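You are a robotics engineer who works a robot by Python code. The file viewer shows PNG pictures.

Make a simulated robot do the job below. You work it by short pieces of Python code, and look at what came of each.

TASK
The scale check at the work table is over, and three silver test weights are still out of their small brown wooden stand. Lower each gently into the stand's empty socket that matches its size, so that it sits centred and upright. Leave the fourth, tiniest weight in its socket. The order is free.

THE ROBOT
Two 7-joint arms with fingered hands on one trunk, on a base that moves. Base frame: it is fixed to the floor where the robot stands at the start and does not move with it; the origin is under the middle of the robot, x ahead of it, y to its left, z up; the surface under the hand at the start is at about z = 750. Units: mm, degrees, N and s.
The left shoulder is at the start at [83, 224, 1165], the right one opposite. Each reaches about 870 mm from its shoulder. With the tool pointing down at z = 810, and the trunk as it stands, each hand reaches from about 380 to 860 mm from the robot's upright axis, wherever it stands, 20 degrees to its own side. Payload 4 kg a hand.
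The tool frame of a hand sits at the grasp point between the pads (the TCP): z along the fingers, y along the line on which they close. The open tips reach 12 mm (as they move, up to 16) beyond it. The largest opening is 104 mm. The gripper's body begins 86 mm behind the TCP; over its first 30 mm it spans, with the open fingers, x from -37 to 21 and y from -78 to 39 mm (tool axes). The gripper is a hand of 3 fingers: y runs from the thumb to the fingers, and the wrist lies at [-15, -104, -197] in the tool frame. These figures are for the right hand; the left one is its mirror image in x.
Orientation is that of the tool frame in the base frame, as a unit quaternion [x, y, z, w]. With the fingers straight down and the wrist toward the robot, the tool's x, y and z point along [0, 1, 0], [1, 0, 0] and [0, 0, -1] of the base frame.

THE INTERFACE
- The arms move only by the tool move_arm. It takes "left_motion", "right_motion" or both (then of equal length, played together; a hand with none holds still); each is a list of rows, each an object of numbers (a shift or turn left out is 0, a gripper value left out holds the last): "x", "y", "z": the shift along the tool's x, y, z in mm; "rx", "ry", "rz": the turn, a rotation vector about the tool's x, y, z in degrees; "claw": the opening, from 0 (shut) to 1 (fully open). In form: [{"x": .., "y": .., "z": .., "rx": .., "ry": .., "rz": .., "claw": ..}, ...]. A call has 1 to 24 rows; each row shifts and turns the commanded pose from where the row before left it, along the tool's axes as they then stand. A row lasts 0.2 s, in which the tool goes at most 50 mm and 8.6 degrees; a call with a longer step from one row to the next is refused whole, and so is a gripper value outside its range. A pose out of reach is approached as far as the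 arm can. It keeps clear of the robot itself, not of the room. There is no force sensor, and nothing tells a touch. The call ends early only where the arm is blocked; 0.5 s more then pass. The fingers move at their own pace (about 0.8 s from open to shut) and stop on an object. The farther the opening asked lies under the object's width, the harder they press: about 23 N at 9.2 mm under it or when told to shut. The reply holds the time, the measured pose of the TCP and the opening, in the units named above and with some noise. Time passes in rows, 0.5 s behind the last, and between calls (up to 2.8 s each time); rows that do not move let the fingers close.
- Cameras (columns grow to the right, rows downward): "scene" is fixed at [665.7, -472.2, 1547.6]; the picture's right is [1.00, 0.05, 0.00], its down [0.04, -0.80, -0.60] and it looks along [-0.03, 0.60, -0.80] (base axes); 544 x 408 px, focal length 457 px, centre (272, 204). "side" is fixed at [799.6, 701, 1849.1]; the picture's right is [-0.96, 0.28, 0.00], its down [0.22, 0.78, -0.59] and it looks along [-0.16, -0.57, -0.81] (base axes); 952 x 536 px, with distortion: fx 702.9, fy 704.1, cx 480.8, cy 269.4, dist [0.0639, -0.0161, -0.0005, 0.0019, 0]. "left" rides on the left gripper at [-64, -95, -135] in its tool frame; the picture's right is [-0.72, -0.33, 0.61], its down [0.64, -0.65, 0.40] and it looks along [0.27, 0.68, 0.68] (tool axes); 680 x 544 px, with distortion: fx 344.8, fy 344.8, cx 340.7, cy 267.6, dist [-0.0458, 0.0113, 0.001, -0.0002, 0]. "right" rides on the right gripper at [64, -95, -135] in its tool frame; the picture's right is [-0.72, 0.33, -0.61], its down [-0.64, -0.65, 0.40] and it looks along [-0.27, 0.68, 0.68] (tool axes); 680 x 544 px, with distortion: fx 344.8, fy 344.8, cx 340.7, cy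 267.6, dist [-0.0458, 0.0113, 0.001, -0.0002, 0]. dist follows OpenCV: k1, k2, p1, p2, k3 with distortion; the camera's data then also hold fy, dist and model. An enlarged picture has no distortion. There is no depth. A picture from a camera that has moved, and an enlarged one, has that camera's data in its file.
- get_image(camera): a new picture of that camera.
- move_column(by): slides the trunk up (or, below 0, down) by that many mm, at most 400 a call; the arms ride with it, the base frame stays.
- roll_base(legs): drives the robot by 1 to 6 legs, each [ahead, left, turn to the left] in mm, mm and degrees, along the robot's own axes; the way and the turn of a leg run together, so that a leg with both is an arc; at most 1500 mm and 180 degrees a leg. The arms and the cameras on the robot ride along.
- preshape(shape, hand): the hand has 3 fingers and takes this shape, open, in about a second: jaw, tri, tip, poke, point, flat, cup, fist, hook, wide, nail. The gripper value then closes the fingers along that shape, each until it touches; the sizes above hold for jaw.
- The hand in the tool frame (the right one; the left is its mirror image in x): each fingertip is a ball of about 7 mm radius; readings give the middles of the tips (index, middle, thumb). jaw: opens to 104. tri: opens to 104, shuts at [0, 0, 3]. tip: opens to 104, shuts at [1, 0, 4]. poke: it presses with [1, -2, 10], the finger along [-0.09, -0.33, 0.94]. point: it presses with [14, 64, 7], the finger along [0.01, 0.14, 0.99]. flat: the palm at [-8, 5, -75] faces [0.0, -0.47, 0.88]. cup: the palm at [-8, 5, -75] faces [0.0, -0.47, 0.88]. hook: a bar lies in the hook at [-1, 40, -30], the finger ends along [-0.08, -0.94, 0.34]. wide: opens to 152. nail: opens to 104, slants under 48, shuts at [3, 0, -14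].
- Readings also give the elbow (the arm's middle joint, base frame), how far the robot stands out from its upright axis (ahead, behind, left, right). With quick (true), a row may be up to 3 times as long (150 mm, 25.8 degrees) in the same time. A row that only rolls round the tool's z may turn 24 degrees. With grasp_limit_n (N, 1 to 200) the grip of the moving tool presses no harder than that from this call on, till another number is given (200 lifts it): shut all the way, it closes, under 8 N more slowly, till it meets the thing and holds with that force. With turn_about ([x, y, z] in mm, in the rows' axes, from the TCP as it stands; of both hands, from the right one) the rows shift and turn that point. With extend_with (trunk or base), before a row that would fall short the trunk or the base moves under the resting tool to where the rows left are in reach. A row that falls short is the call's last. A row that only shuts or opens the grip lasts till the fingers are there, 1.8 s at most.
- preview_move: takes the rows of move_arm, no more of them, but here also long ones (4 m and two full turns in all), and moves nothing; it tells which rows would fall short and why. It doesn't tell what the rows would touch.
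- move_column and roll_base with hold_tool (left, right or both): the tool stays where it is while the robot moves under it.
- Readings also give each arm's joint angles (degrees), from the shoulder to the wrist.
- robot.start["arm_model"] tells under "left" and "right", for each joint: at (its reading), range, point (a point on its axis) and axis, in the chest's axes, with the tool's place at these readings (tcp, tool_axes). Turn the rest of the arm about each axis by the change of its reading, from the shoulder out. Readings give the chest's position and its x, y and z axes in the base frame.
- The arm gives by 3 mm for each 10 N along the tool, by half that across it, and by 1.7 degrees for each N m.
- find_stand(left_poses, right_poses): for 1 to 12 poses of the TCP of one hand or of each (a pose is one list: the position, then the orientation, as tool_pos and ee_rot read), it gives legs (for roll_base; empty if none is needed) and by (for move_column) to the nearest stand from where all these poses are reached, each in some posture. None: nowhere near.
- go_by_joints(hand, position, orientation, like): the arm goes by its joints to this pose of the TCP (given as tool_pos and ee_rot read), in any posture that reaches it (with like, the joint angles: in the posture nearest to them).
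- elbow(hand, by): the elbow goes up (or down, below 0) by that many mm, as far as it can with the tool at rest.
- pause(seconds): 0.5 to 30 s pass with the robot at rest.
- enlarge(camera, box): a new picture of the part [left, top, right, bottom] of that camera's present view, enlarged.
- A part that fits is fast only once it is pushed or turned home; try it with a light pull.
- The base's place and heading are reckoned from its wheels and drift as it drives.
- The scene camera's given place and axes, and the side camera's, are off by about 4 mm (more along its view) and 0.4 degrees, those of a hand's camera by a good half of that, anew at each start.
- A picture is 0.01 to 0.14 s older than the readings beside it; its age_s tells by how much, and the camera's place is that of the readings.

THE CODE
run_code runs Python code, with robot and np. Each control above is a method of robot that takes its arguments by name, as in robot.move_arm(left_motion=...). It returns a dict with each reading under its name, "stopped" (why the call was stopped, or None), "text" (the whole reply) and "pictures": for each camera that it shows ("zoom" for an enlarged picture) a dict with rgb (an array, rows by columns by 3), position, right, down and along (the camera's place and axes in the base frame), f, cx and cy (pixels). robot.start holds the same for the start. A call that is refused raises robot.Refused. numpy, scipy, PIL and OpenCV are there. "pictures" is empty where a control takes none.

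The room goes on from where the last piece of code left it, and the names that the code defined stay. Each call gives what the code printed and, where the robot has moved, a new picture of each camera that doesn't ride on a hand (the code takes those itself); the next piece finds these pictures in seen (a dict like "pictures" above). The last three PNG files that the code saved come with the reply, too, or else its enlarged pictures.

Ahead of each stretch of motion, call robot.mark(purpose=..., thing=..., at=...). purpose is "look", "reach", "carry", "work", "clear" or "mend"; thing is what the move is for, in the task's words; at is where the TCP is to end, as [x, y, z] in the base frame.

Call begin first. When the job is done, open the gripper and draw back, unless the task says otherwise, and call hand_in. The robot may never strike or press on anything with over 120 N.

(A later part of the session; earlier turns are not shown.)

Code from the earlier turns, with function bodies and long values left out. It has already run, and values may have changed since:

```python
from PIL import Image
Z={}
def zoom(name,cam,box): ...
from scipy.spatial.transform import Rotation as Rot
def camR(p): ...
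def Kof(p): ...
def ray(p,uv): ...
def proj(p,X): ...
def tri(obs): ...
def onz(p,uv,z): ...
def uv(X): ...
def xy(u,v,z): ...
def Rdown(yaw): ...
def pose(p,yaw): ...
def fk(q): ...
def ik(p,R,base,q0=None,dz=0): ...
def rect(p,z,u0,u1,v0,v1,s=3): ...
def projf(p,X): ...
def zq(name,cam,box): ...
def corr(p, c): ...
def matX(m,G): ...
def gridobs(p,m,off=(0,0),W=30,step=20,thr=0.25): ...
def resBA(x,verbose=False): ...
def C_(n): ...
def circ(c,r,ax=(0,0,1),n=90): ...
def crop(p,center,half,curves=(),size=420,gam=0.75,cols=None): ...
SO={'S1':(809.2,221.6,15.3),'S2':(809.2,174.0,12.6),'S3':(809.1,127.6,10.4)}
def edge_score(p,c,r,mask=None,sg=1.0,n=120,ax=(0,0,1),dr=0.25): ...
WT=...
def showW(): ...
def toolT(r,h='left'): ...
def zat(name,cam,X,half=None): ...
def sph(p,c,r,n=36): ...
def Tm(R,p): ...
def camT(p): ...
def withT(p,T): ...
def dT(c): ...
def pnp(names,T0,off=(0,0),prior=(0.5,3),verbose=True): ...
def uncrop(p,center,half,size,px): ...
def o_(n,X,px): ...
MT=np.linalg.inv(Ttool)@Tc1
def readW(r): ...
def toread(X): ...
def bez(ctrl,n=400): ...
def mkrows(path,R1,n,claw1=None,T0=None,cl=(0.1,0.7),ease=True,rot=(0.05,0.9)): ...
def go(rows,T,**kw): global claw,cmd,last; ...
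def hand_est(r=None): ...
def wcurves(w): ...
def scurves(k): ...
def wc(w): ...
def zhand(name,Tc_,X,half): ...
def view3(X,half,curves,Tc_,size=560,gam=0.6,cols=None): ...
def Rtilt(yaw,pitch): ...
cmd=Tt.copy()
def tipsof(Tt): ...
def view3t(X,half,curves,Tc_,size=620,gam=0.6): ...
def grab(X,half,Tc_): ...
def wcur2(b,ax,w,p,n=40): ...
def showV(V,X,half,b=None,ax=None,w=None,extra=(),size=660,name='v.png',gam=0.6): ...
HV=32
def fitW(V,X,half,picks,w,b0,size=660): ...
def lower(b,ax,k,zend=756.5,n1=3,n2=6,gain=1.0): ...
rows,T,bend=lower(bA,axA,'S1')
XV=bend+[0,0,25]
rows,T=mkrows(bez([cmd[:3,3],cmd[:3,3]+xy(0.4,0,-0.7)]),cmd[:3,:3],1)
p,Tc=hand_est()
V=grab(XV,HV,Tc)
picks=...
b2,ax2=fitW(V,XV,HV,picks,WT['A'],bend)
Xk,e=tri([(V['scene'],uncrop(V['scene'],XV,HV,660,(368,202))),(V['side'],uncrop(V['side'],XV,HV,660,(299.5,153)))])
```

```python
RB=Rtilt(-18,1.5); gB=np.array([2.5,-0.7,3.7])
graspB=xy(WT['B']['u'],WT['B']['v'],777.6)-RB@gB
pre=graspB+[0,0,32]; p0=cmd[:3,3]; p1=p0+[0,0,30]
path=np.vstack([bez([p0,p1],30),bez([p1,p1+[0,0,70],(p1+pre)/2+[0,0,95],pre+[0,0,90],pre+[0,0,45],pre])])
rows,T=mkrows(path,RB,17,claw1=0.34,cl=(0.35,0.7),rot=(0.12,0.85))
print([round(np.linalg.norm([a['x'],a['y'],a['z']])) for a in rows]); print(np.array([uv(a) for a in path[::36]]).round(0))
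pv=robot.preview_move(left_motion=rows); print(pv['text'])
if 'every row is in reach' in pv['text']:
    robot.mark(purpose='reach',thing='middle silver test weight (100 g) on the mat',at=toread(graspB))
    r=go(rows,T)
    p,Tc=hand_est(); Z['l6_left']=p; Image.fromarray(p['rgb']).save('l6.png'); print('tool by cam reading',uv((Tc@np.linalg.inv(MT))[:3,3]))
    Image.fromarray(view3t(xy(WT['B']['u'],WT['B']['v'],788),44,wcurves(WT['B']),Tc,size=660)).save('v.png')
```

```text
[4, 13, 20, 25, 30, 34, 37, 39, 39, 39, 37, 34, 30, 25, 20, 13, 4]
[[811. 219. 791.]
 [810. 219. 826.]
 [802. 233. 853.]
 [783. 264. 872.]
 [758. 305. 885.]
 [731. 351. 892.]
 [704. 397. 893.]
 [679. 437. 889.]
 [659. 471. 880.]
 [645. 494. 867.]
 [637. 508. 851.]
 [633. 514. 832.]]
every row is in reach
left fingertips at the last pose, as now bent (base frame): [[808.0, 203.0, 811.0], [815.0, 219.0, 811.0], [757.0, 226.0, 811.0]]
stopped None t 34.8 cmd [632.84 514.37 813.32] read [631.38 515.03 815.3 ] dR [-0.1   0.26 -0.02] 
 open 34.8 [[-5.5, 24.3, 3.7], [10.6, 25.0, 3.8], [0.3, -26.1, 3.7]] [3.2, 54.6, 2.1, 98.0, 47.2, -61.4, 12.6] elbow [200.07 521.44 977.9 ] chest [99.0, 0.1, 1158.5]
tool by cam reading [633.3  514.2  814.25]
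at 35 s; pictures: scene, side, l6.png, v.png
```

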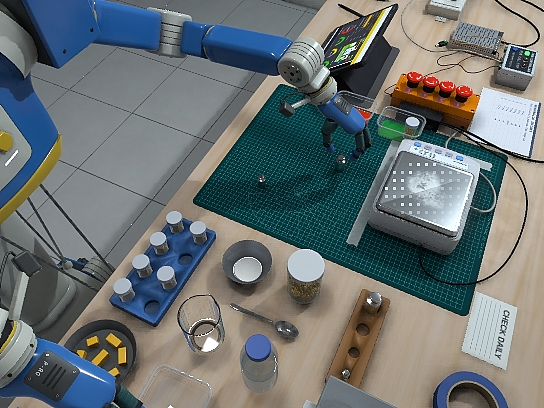

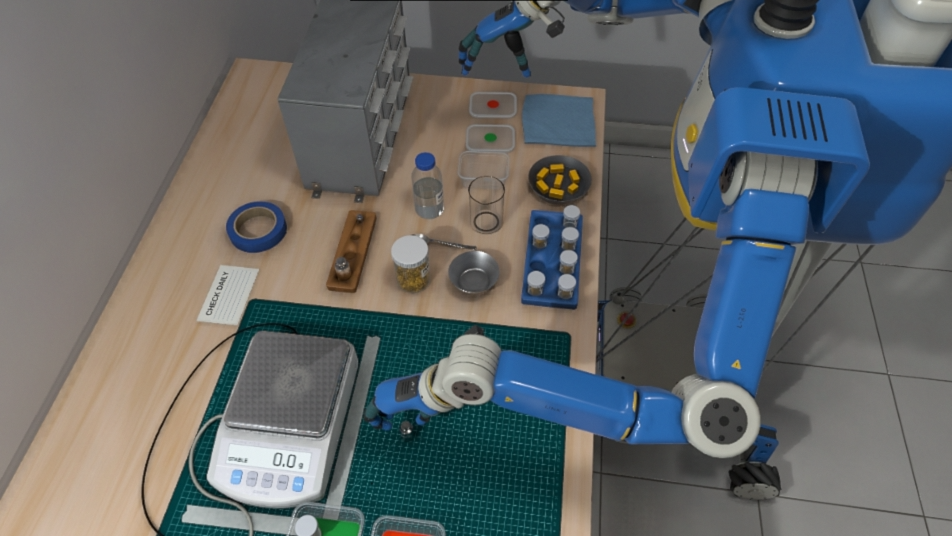

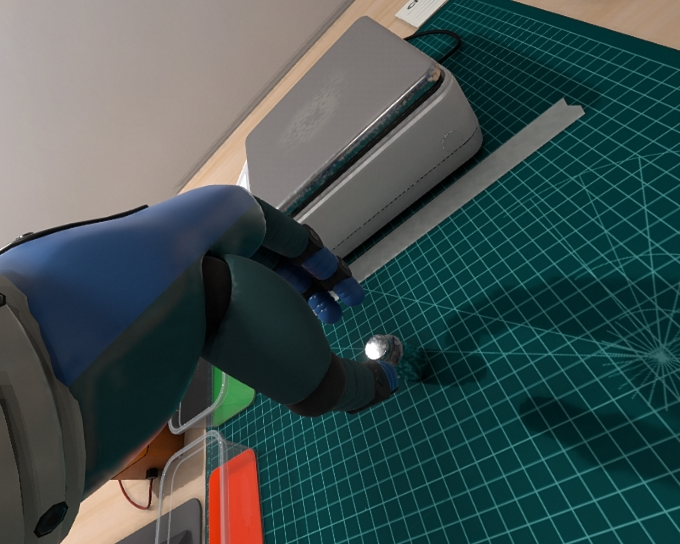

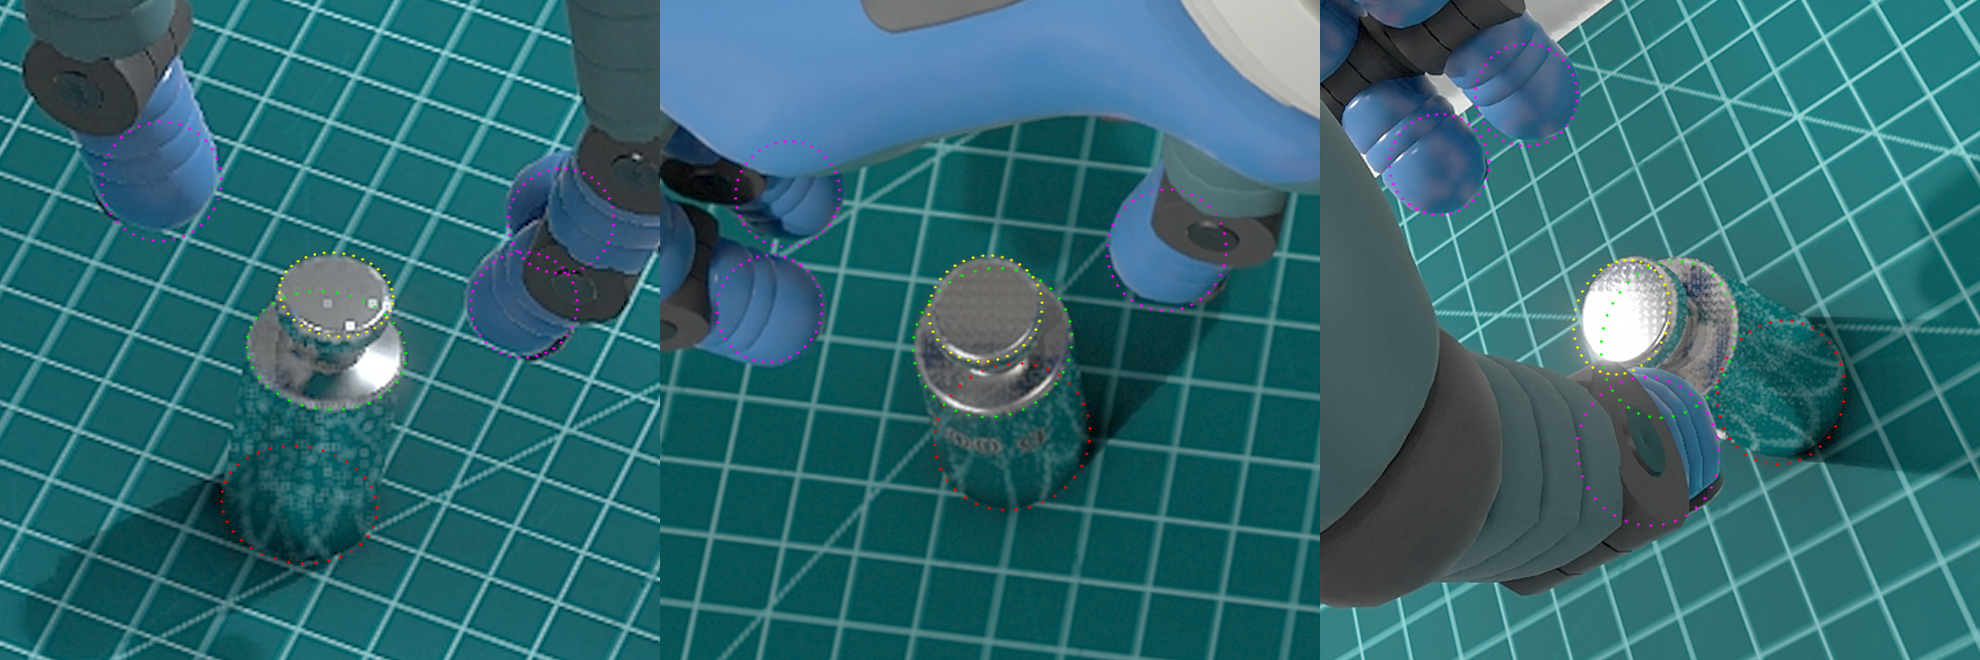

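```python
zq('g6a_left','left',[420,120,680,330]);zq('g6b_left','left',[420,330,680,544]);zq('g6c_left','left',[260,400,440,544])
Tc6=pnp(['g6a_left','g6b_left','g6c_left'],Tc); Tt=Tc6@np.linalg.inv(MT); err=Tt[:3,3]-cmd[:3,3]
print('tool true',uv(Tt[:3,3]),'err',uv(err),np.degrees(Rot.from_matrix(cmd[:3,:3].T@Tt[:3,:3]).as_rotvec()))
if np.linalg.norm(err)<3:
    tgt=graspB-err
    rows,T=mkrows(bez([cmd[:3,3],tgt]),RB,5); rows+=[{'x':0},{'claw':0.0}]
    r=go(rows,T,grasp_limit_n=6)
    p,Tc=hand_est(); 
    zq('g7a_left','left',[420,120,680,330]);zq('g7b_left','left',[420,330,680,544]);zq('g7c_left','left',[260,400,440,544])
    Tc=pnp(['g7a_left','g7b_left','g7c_left'],Tc); Tt=Tc@np.linalg.inv(MT); print('tool true',uv(Tt[:3,3]))
    b0=xy(WT['B']['u'],WT['B']['v'],752.5); XV=b0+[0,0,20]; HV=27
    V=grab(XV,HV,Tc); showV(V,XV,HV,b0,[0,0,1],WT['B'])
```

```text
pnp [('g6a_left', 19), ('g6b_left', 11), ('g6c_left', 10)] rms 0.027 sd [0.05 0.06 0.02 0.2  0.21 0.09]
tool true [632.12 514.58 815.46] err [-0.72  0.21  2.15] [-0.2   0.16 -0.  ]
stopped None t 37.6 cmd [633.55 514.16 779.17] read [630.97 514.74 778.8 ] dR [-0.1   0.26 -0.02] 
 open 13.7 [[-6.5, 11.8, 3.8], [11.3, 14.1, 3.6], [-0.2, -16.9, 3.0]] [2.7, 52.1, 0.0, 94.8, 45.1, -57.4, 11.2] elbow [204.12 517.1  963.8 ] chest [99.1, 0.0, 1158.4]
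pnp [('g7a_left', 15), ('g7b_left', 7), ('g7c_left', 5)] rms 0.023 sd [0.06 0.07 0.02 0.23 0.2  0.09]
tool true [632.08 513.95 780.19]
at 38 s; pictures: scene, side, v.png
```

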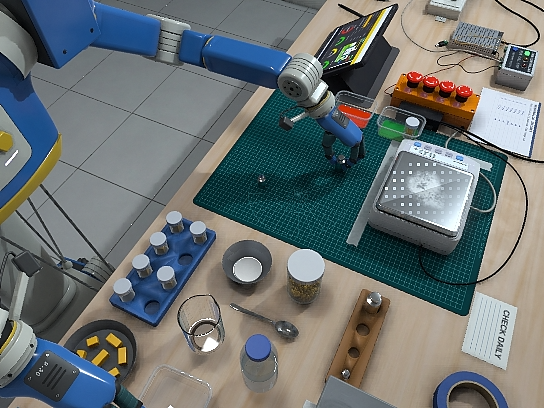

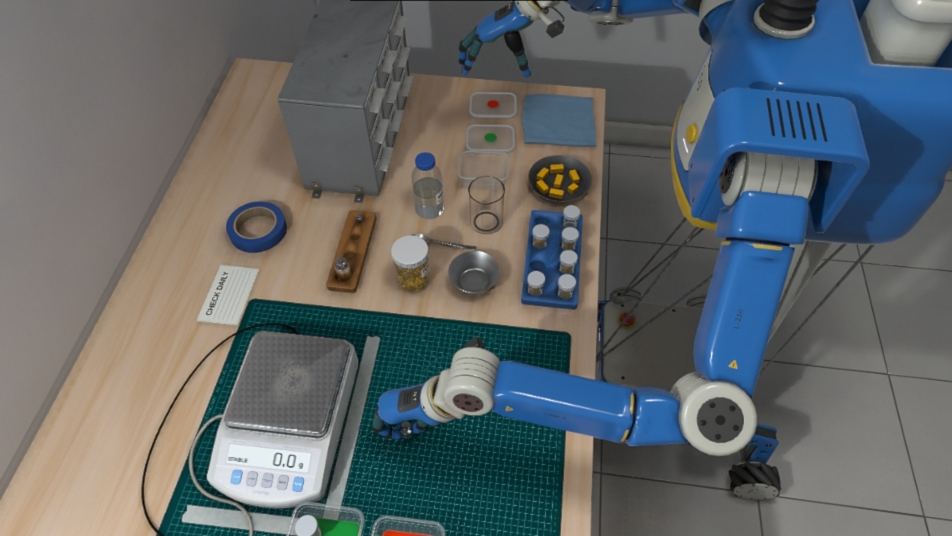

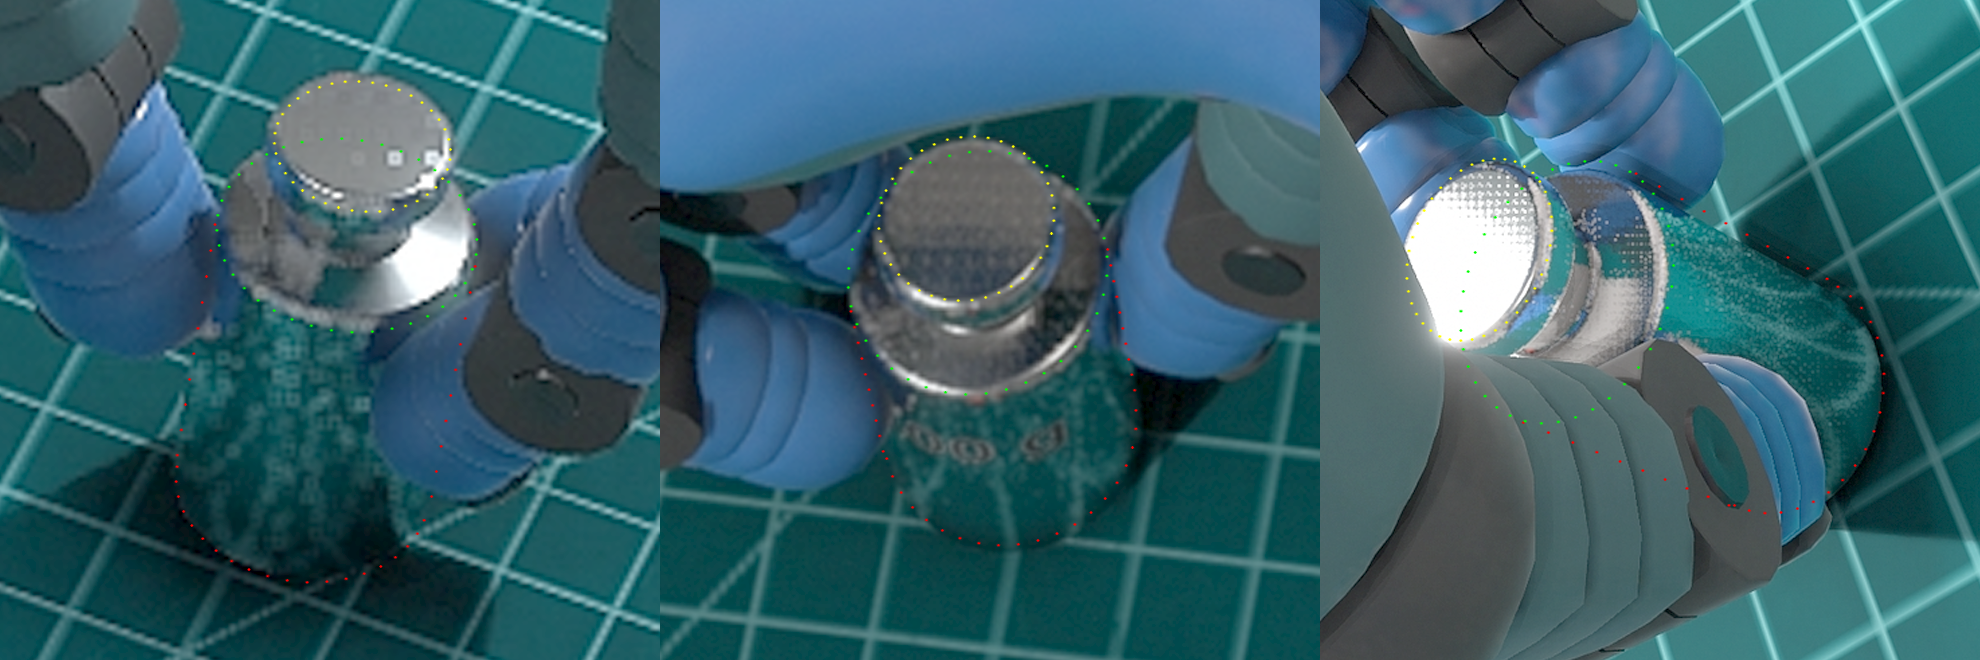

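```python
bT=(np.linalg.inv(Tt)@np.r_[b0+xy(0,0.2,0),1])[:3]; print(bT)
RS=Rtilt(-20,1.5)
hov=xy(*SO['S2'][:2],766.1+8)-RS@bT
p0=cmd[:3,3]; p1=p0+[0,0,12]; p2=hov+[0,0,22]
path=np.vstack([bez([p0,p1],20),bez([p1,p1+[0,0,85],p1*0.75+p2*0.25+[0,0,115],np.r_[p2[:2],910],np.r_[p2[:2],875],p2]),bez([p2,hov],20)])
rows,T=mkrows(path,RS,19,rot=(0.12,0.85))
print([round(np.linalg.norm([a['x'],a['y'],a['z']])) for a in rows]); print(np.array([uv(a) for a in path[::30]]).round(0))
pv=robot.preview_move(left_motion=rows); print(pv['text'])
if 'every row is in reach' in pv['text']:
    robot.mark(purpose='carry',thing='middle silver test weight (100 g) to the middle socket of the wooden stand',at=toread(hov-[0,0,17.5]))
    r=go(rows,T)
    p,Tc=hand_est(); Z['l8_left']=p; print('tool by cam reading',uv((Tc@np.linalg.inv(MT))[:3,3]))
    b=(cmd@np.r_[bT,1])[:3]; XV=b+[0,0,18]; HV=29
    V=grab(XV,HV,Tc); showV(V,XV,HV,extra=scurves('S2')[:1])
```

```text
[ 2.97 -0.6  27.69]
[4, 12, 18, 24, 29, 33, 36, 38, 39, 40, 39, 38, 36, 33, 28, 23, 18, 12, 4]
[[634. 514. 779.]
 [634. 514. 802.]
 [638. 505. 829.]
 [648. 485. 852.]
 [664. 456. 869.]
 [683. 418. 882.]
 [705. 375. 890.]
 [728. 330. 894.]
 [750. 286. 894.]
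 [771. 247. 890.]
 [787. 215. 882.]
 [799. 191. 871.]
 [806. 177. 858.]
 [809. 171. 841.]
 [810. 171. 824.]]
every row is in reach
left fingertips at the last pose, as now bent (base frame): [[817.0, -179.0, 799.0], [824.0, -163.0, 799.0], [792.0, -163.0, 799.0]]
stopped None t 42.4 cmd [809.52 170.57 801.8 ] read [808.01 170.41 802.6 ] dR [-0.09 -0.12 -0.22] 
 open 13.1 [[-6.5, 11.8, 3.8], [11.3, 14.1, 3.6], [-1.0, -16.0, 2.6]] [44.5, 21.3, -30.7, 71.6, 17.0, -68.7, 38.5] elbow [414.81 333.14 966.2 ] chest [99.0, -2.0, 1158.7]
tool by cam reading [809.06 170.63 802.31]
at 42 s; pictures: scene, side, v.png
```

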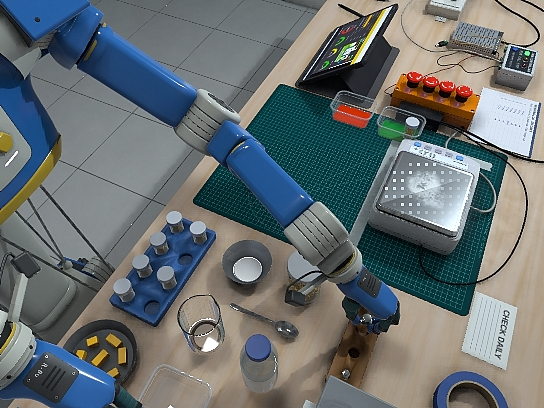

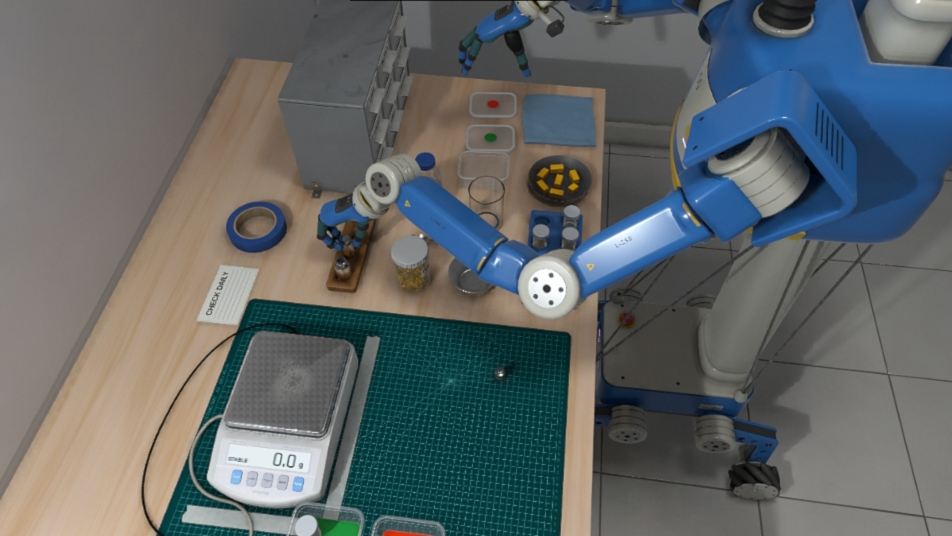

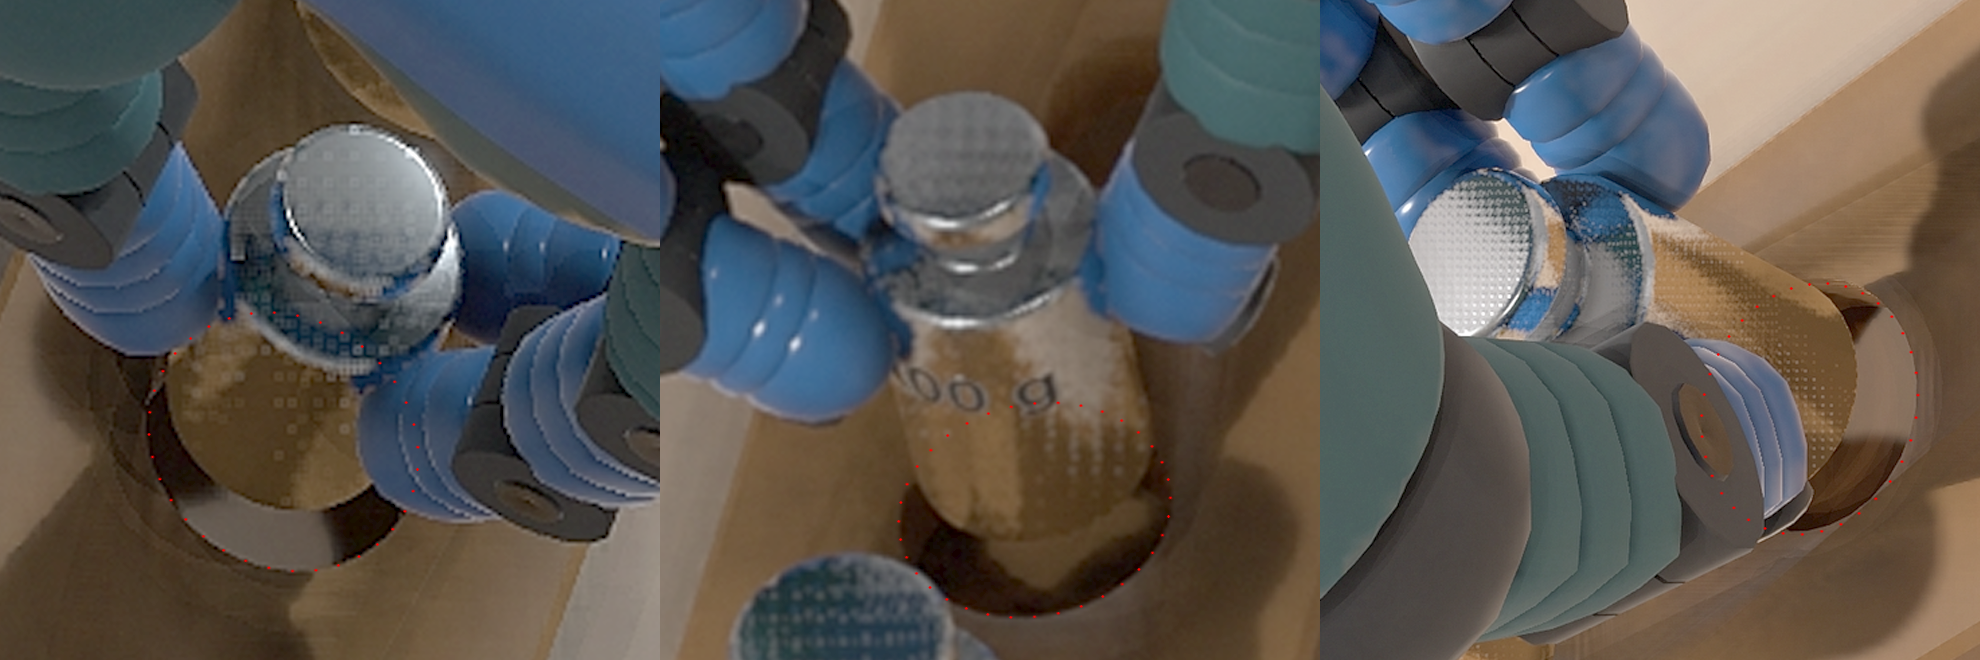

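```python
WT['B'].update(r=10.5,rk=7.7)
def fixhand(V,Tc_,keys):
    # shift the hand camera so that the sockets' rims fit
    ps=[zhand('hs%d'%i,Tc_,xy(*SO[k][:2],766),20) for i,k in enumerate(keys)]
    return ps
picks=[('bot',[(167,410),(185,460),(230,497),(295,511),(350,498),(925,495),(960,530),(1015,541),(1085,528),(1135,490),(1153,440),(1856,345),(1855,400),(1835,447),(1812,478)]),
('side',[(175,362),(898,410),(910,460),(1135,345),(1146,395),(1700,230),(1760,265),(1820,298)]),
('knob',[(358,125),(283,195),(446,205),(370,275),(305,143),(420,145),(968,92),(882,160),(1047,150),(955,225),(910,110),(1022,106)]),
('sh',[(229,215),(255,170),(365,370),(290,352),(965,327),(1045,303),(1075,170),(1655,270),(1635,205)])]
bB,axB=fitW(V,XV,HV,picks,WT['B'],b)
showV(V,XV,HV,bB,axB,WT['B'],scurves('S2')[:1]); print(SO['S2'])
```

```text
bottom [808.18 173.34 774.72] tilt u,v [-0.14  0.98] res [ 0.33  0.77  0.56  0.13  0.06  0.15  0.34  0.06  0.16  0.27  0.21  0.31 -0.05 -0.31 -0.16 -0.58  0.11  0.23  0.24  0.14  0.07 -0.22 -0.36  0.17
 -0.44 -0.08 -0.94 -0.08  0.63  0.08 -0.49  0.25 -0.03  0.04  0.23 -0.29 -0.07 -0.08 -0.07 -0.15 -0.29 -0.07  0.04  0.1 ]
(np.float64(809.4764576370512), np.float64(173.54121255579892), np.float64(12.056916264653166))
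at 42 s; pictures: v.png
```

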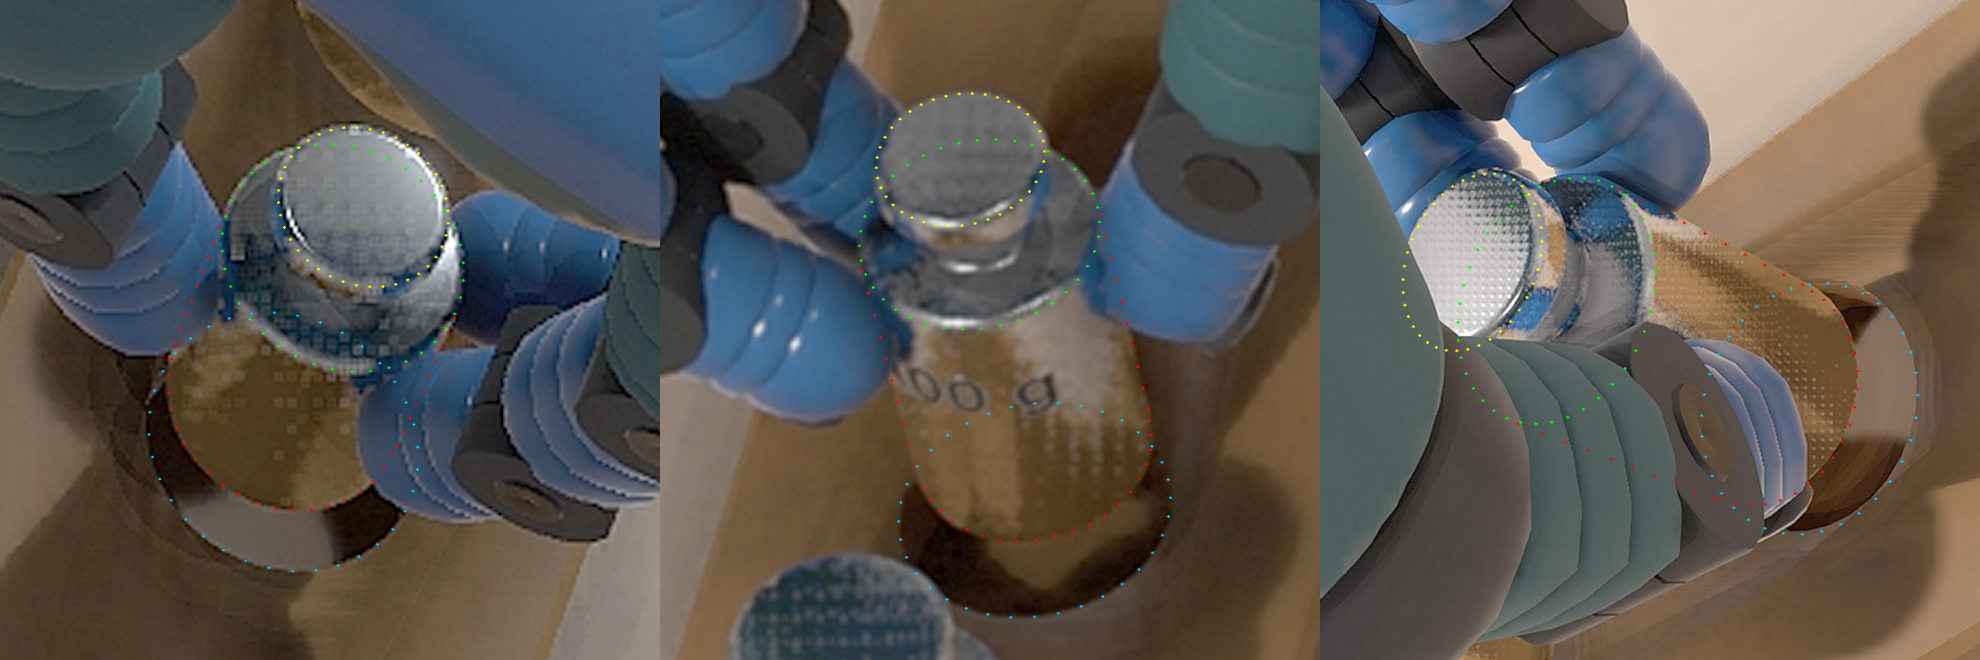

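```python
rows,T,bend=lower(bB,axB,'S2',zend=759.6,gain=0.8)
robot.mark(purpose='carry',thing='middle silver test weight (100 g) into the middle socket',at=toread(T[:3,3]-[0,0,3]))
r=go(rows,T)
p,Tc=hand_est(); print('tool by cam reading',uv((Tc@np.linalg.inv(MT))[:3,3]))
XV=bend+[0,0,20]; V=grab(XV,HV,Tc); showV(V,XV,HV,bend,[0,0,1],WT['B'],scurves('S2')[:1])
```

```text
stopped None t 44.5 cmd [810.88 170.4  786.63] read [810.44 171.59 787.2 ] dR [ 0.06 -0.2  -0.39] 
 open 13.0 [[-6.5, 11.8, 3.8], [11.3, 14.1, 3.6], [0.2, -15.9, 2.4]] [44.4, 20.5, -31.2, 69.1, 16.3, -66.7, 38.4] elbow [416.25 328.31 964.7 ] chest [99.0, -2.0, 1158.7]
tool by cam reading [810.77 171.63 786.42]
at 45 s; pictures: scene, side, v.png
```

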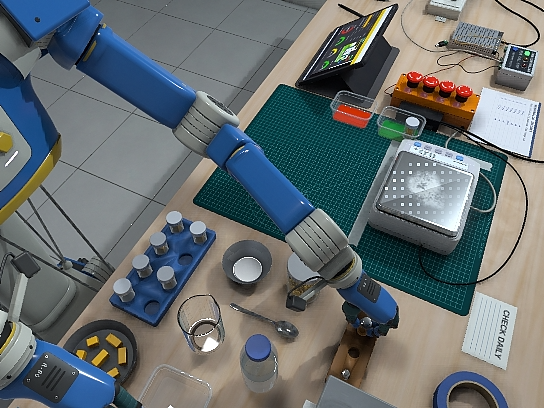

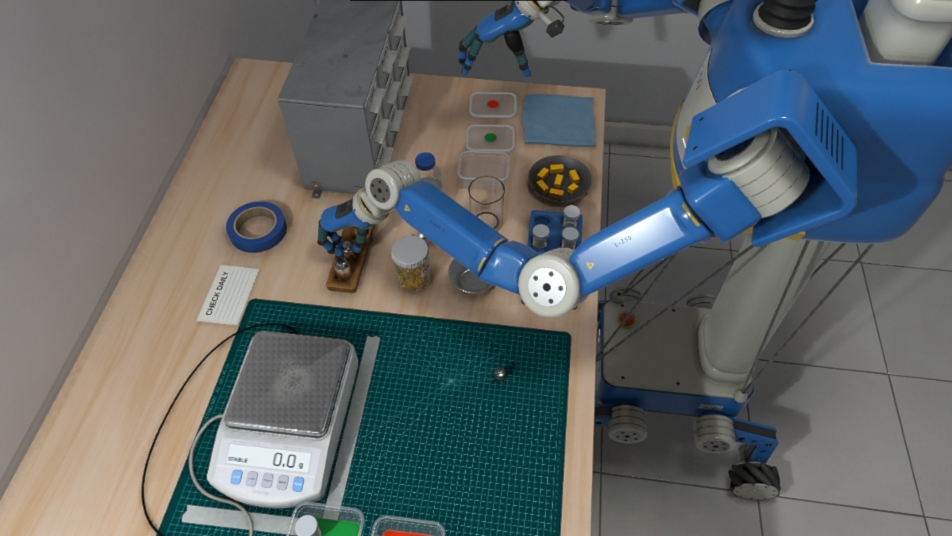

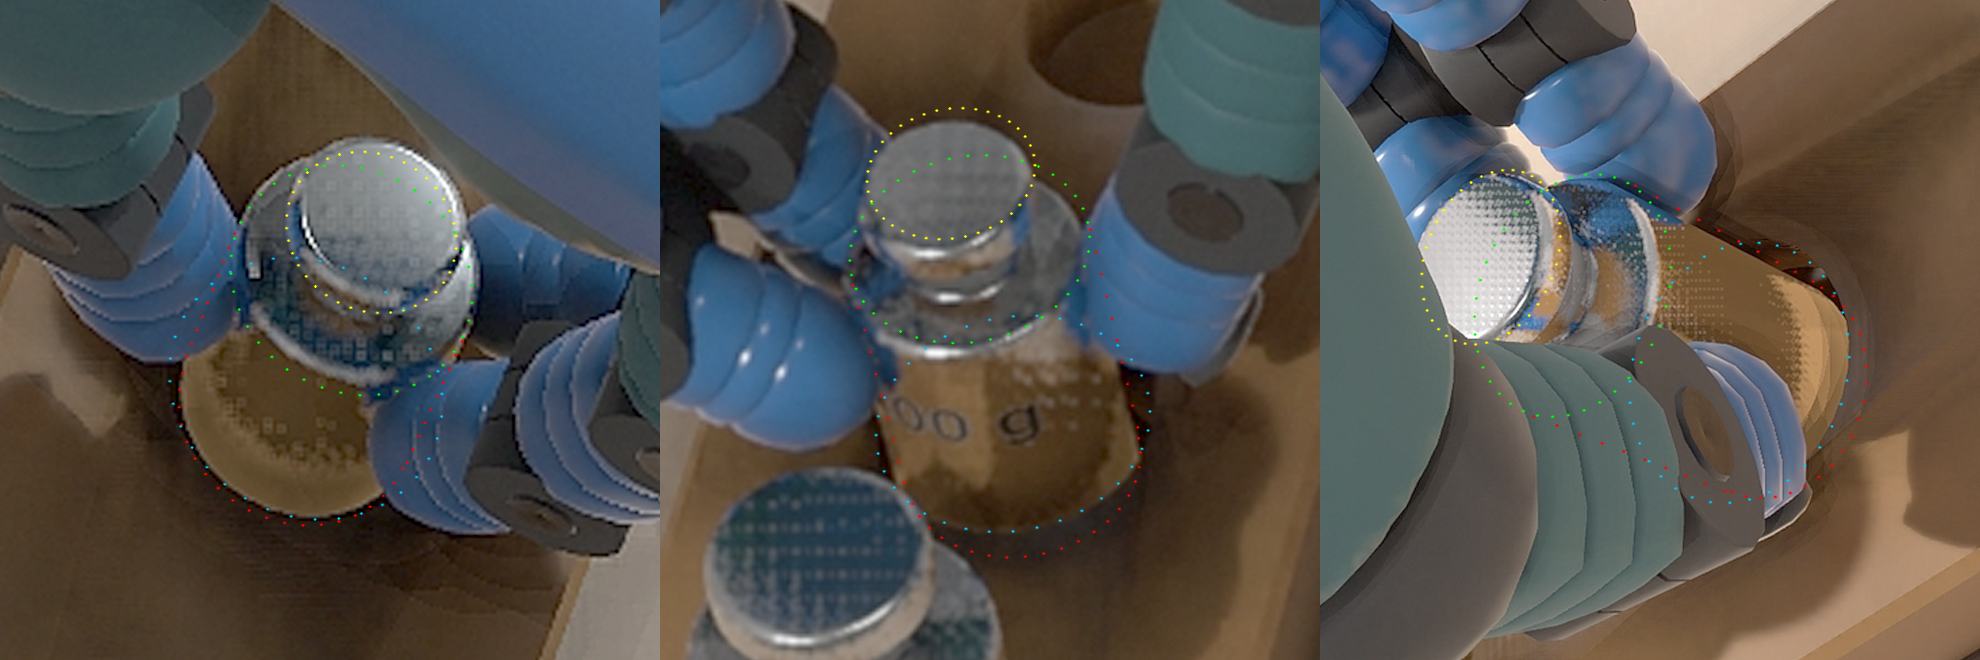

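```python
picks=[('side',[(183,385),(190,362),(882,430),(893,480),(1122,390),(1136,445),(1700,230),(1760,262),(1820,297)]),
('knob',[(375,139),(299,208),(461,220),(387,290),(322,156),(437,160),(952,122),(866,190),(1031,180),(940,254),(894,140),(1006,136)]),
('sh',[(244,228),(270,185),(380,386),(305,368),(945,358),(1030,333),(1060,200),(1660,270),(1640,205)])]
b2,ax2=fitW(V,XV,HV,picks,WT['B'],bend)
showV(V,XV,HV,b2,ax2,WT['B'],scurves('S2')[:1])
Xk,e=tri([(V['scene'],uncrop(V['scene'],XV,HV,660,(380,215))),(V['side'],uncrop(V['side'],XV,HV,660,(288.5,188)))]); print(uv(Xk),e)
```

```text
bottom [809.86 174.54 759.21] tilt u,v [-0.19  0.49] res [-0.25 -0.1  -0.1   0.07  0.21  0.28  0.05 -0.04 -0.39  0.21 -0.47 -0.09 -0.95 -0.06  0.69 -0.02 -0.43  0.19  0.01 -0.01  0.11 -0.19 -0.14  0.14
  0.15  0.08 -0.15 -0.09  0.03  0.24]
[809.47 175.23 801.88] [0.18, 0.18]
at 45 s; pictures: v.png
```

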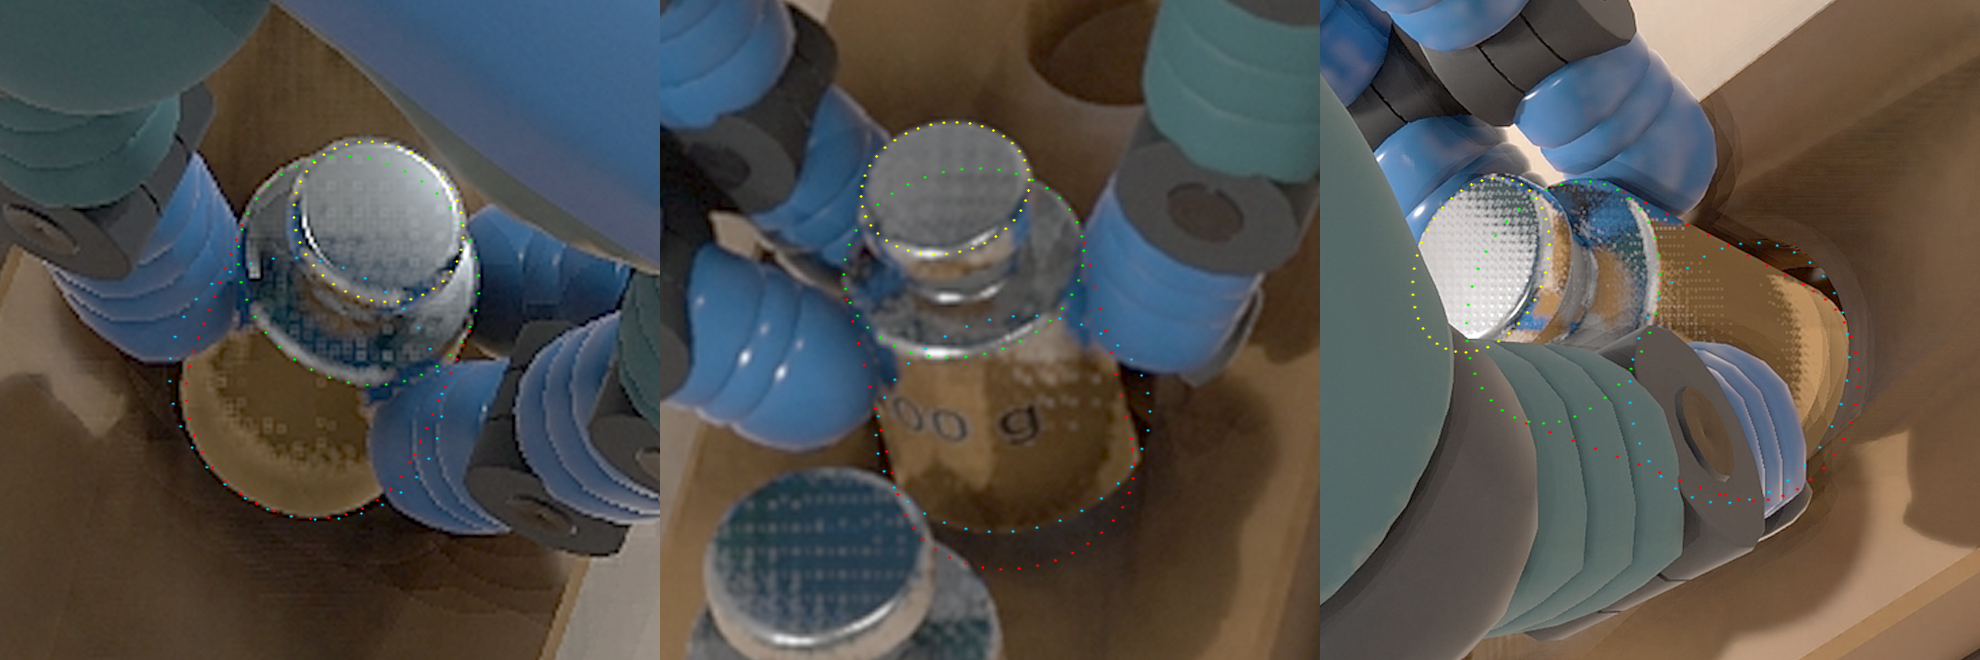

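```python
def final(du,dv,dz):
    R_=cmd[:3,:3]; T=cmd; rows=[]
    for a,c in ((0.7,0.25),(0.3,0.35),(0,0.25),(0,0.15)):
        rr,T=mkrows(bez([T[:3,3],T[:3,3]+xy(du*a,dv*a,dz*c)]),R_,1,T0=T); rows+=rr
    return rows,T
rows,T=final(-0.2,-1.1,-2.9); r=go(rows,T)
p,Tc=hand_est(); print('tool by cam reading',uv((Tc@np.linalg.inv(MT))[:3,3]))
bend=xy(*SO['S2'][:2],756.5); XV=bend+[0,0,20]; V=grab(XV,HV,Tc); showV(V,XV,HV,bend,[0,0,1],WT['B'],scurves('S2')[:1])
```

```text
stopped None t 45.5 cmd [810.68 169.3  783.73] read [809.64 168.94 784.7 ] dR [ 0.06 -0.21 -0.23] 
 open 13.0 [[-6.5, 11.8, 3.8], [11.3, 14.1, 3.6], [0.2, -15.9, 2.4]] [44.4, 20.2, -31.3, 68.7, 16.0, -66.4, 38.5] elbow [414.93 326.33 964.  ] chest [99.0, -2.1, 1158.7]
tool by cam reading [810.23 169.51 782.6 ]
at 46 s; pictures: scene, side, v.png
```

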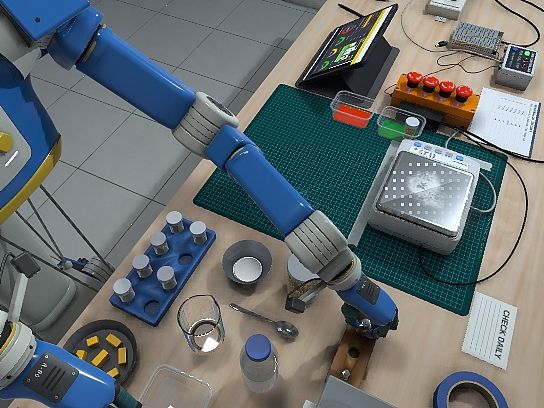

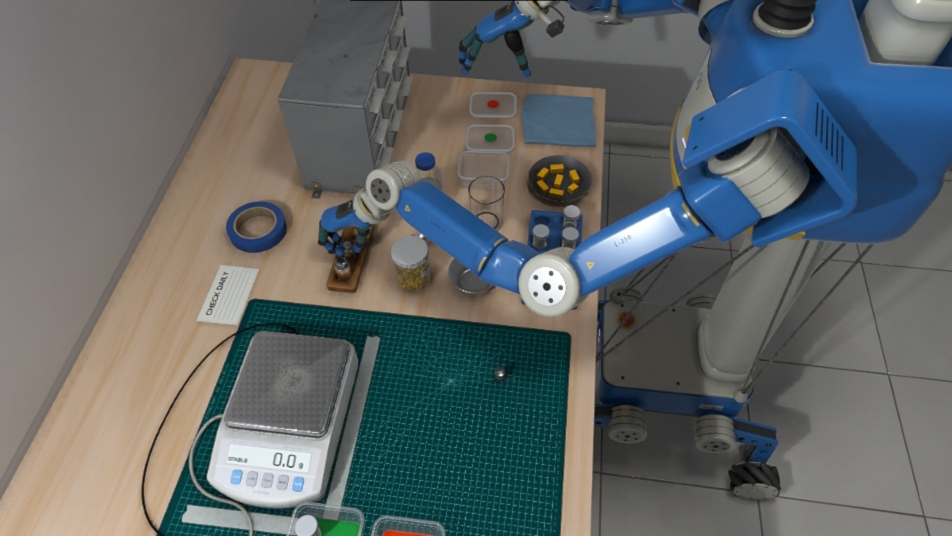

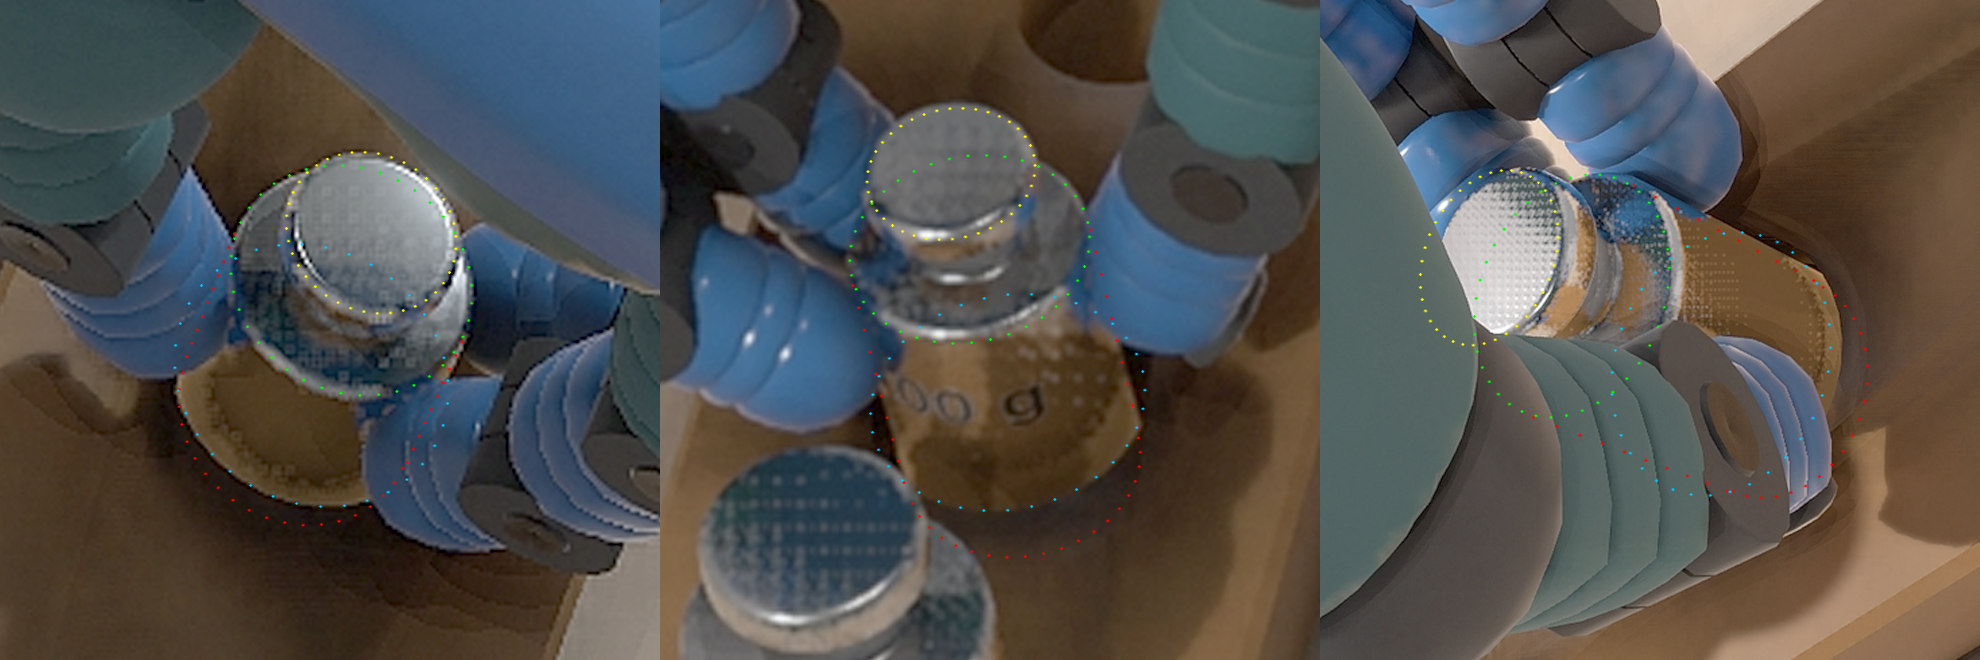

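```python
Xk,e=tri([(V['scene'],uncrop(V['scene'],XV,HV,660,(372,230))),(V['side'],uncrop(V['side'],XV,HV,660,(290.5,169)))]); print(uv(Xk),e)
rows,T=mkrows(bez([cmd[:3,3],cmd[:3,3]+xy(0.1,0,-0.5)]),cmd[:3,:3],1)
robot.mark(purpose='clear',thing='middle silver test weight (100 g), seated in its socket',at=toread(cmd[:3,3]+[0,0,50]))
r=go(rows+[{'x':0},{'claw':0.19},{'claw':0.34}],T)
p,Tc=hand_est(); V=grab(XV,HV,Tc); showV(V,XV,HV,bend,[0,0,1],WT['B'],scurves('S2')[:1])
```

```text
[809.46 173.49 799.3 ] [0.01, 0.01]
stopped None t 47.2 cmd [810.78 169.3  783.23] read [809.04 169.56 783.7 ] dR [ 0.06 -0.21 -0.23] 
 open 33.5 [[-5.3, 25.5, 3.6], [10.6, 24.5, 4.5], [0.0, -26.2, 3.6]] [44.3, 20.2, -31.4, 68.7, 16.0, -66.3, 38.5] elbow [414.87 326.96 963.8 ] chest [98.8, -2.0, 1158.8]
at 47 s; pictures: scene, side, v.png
```

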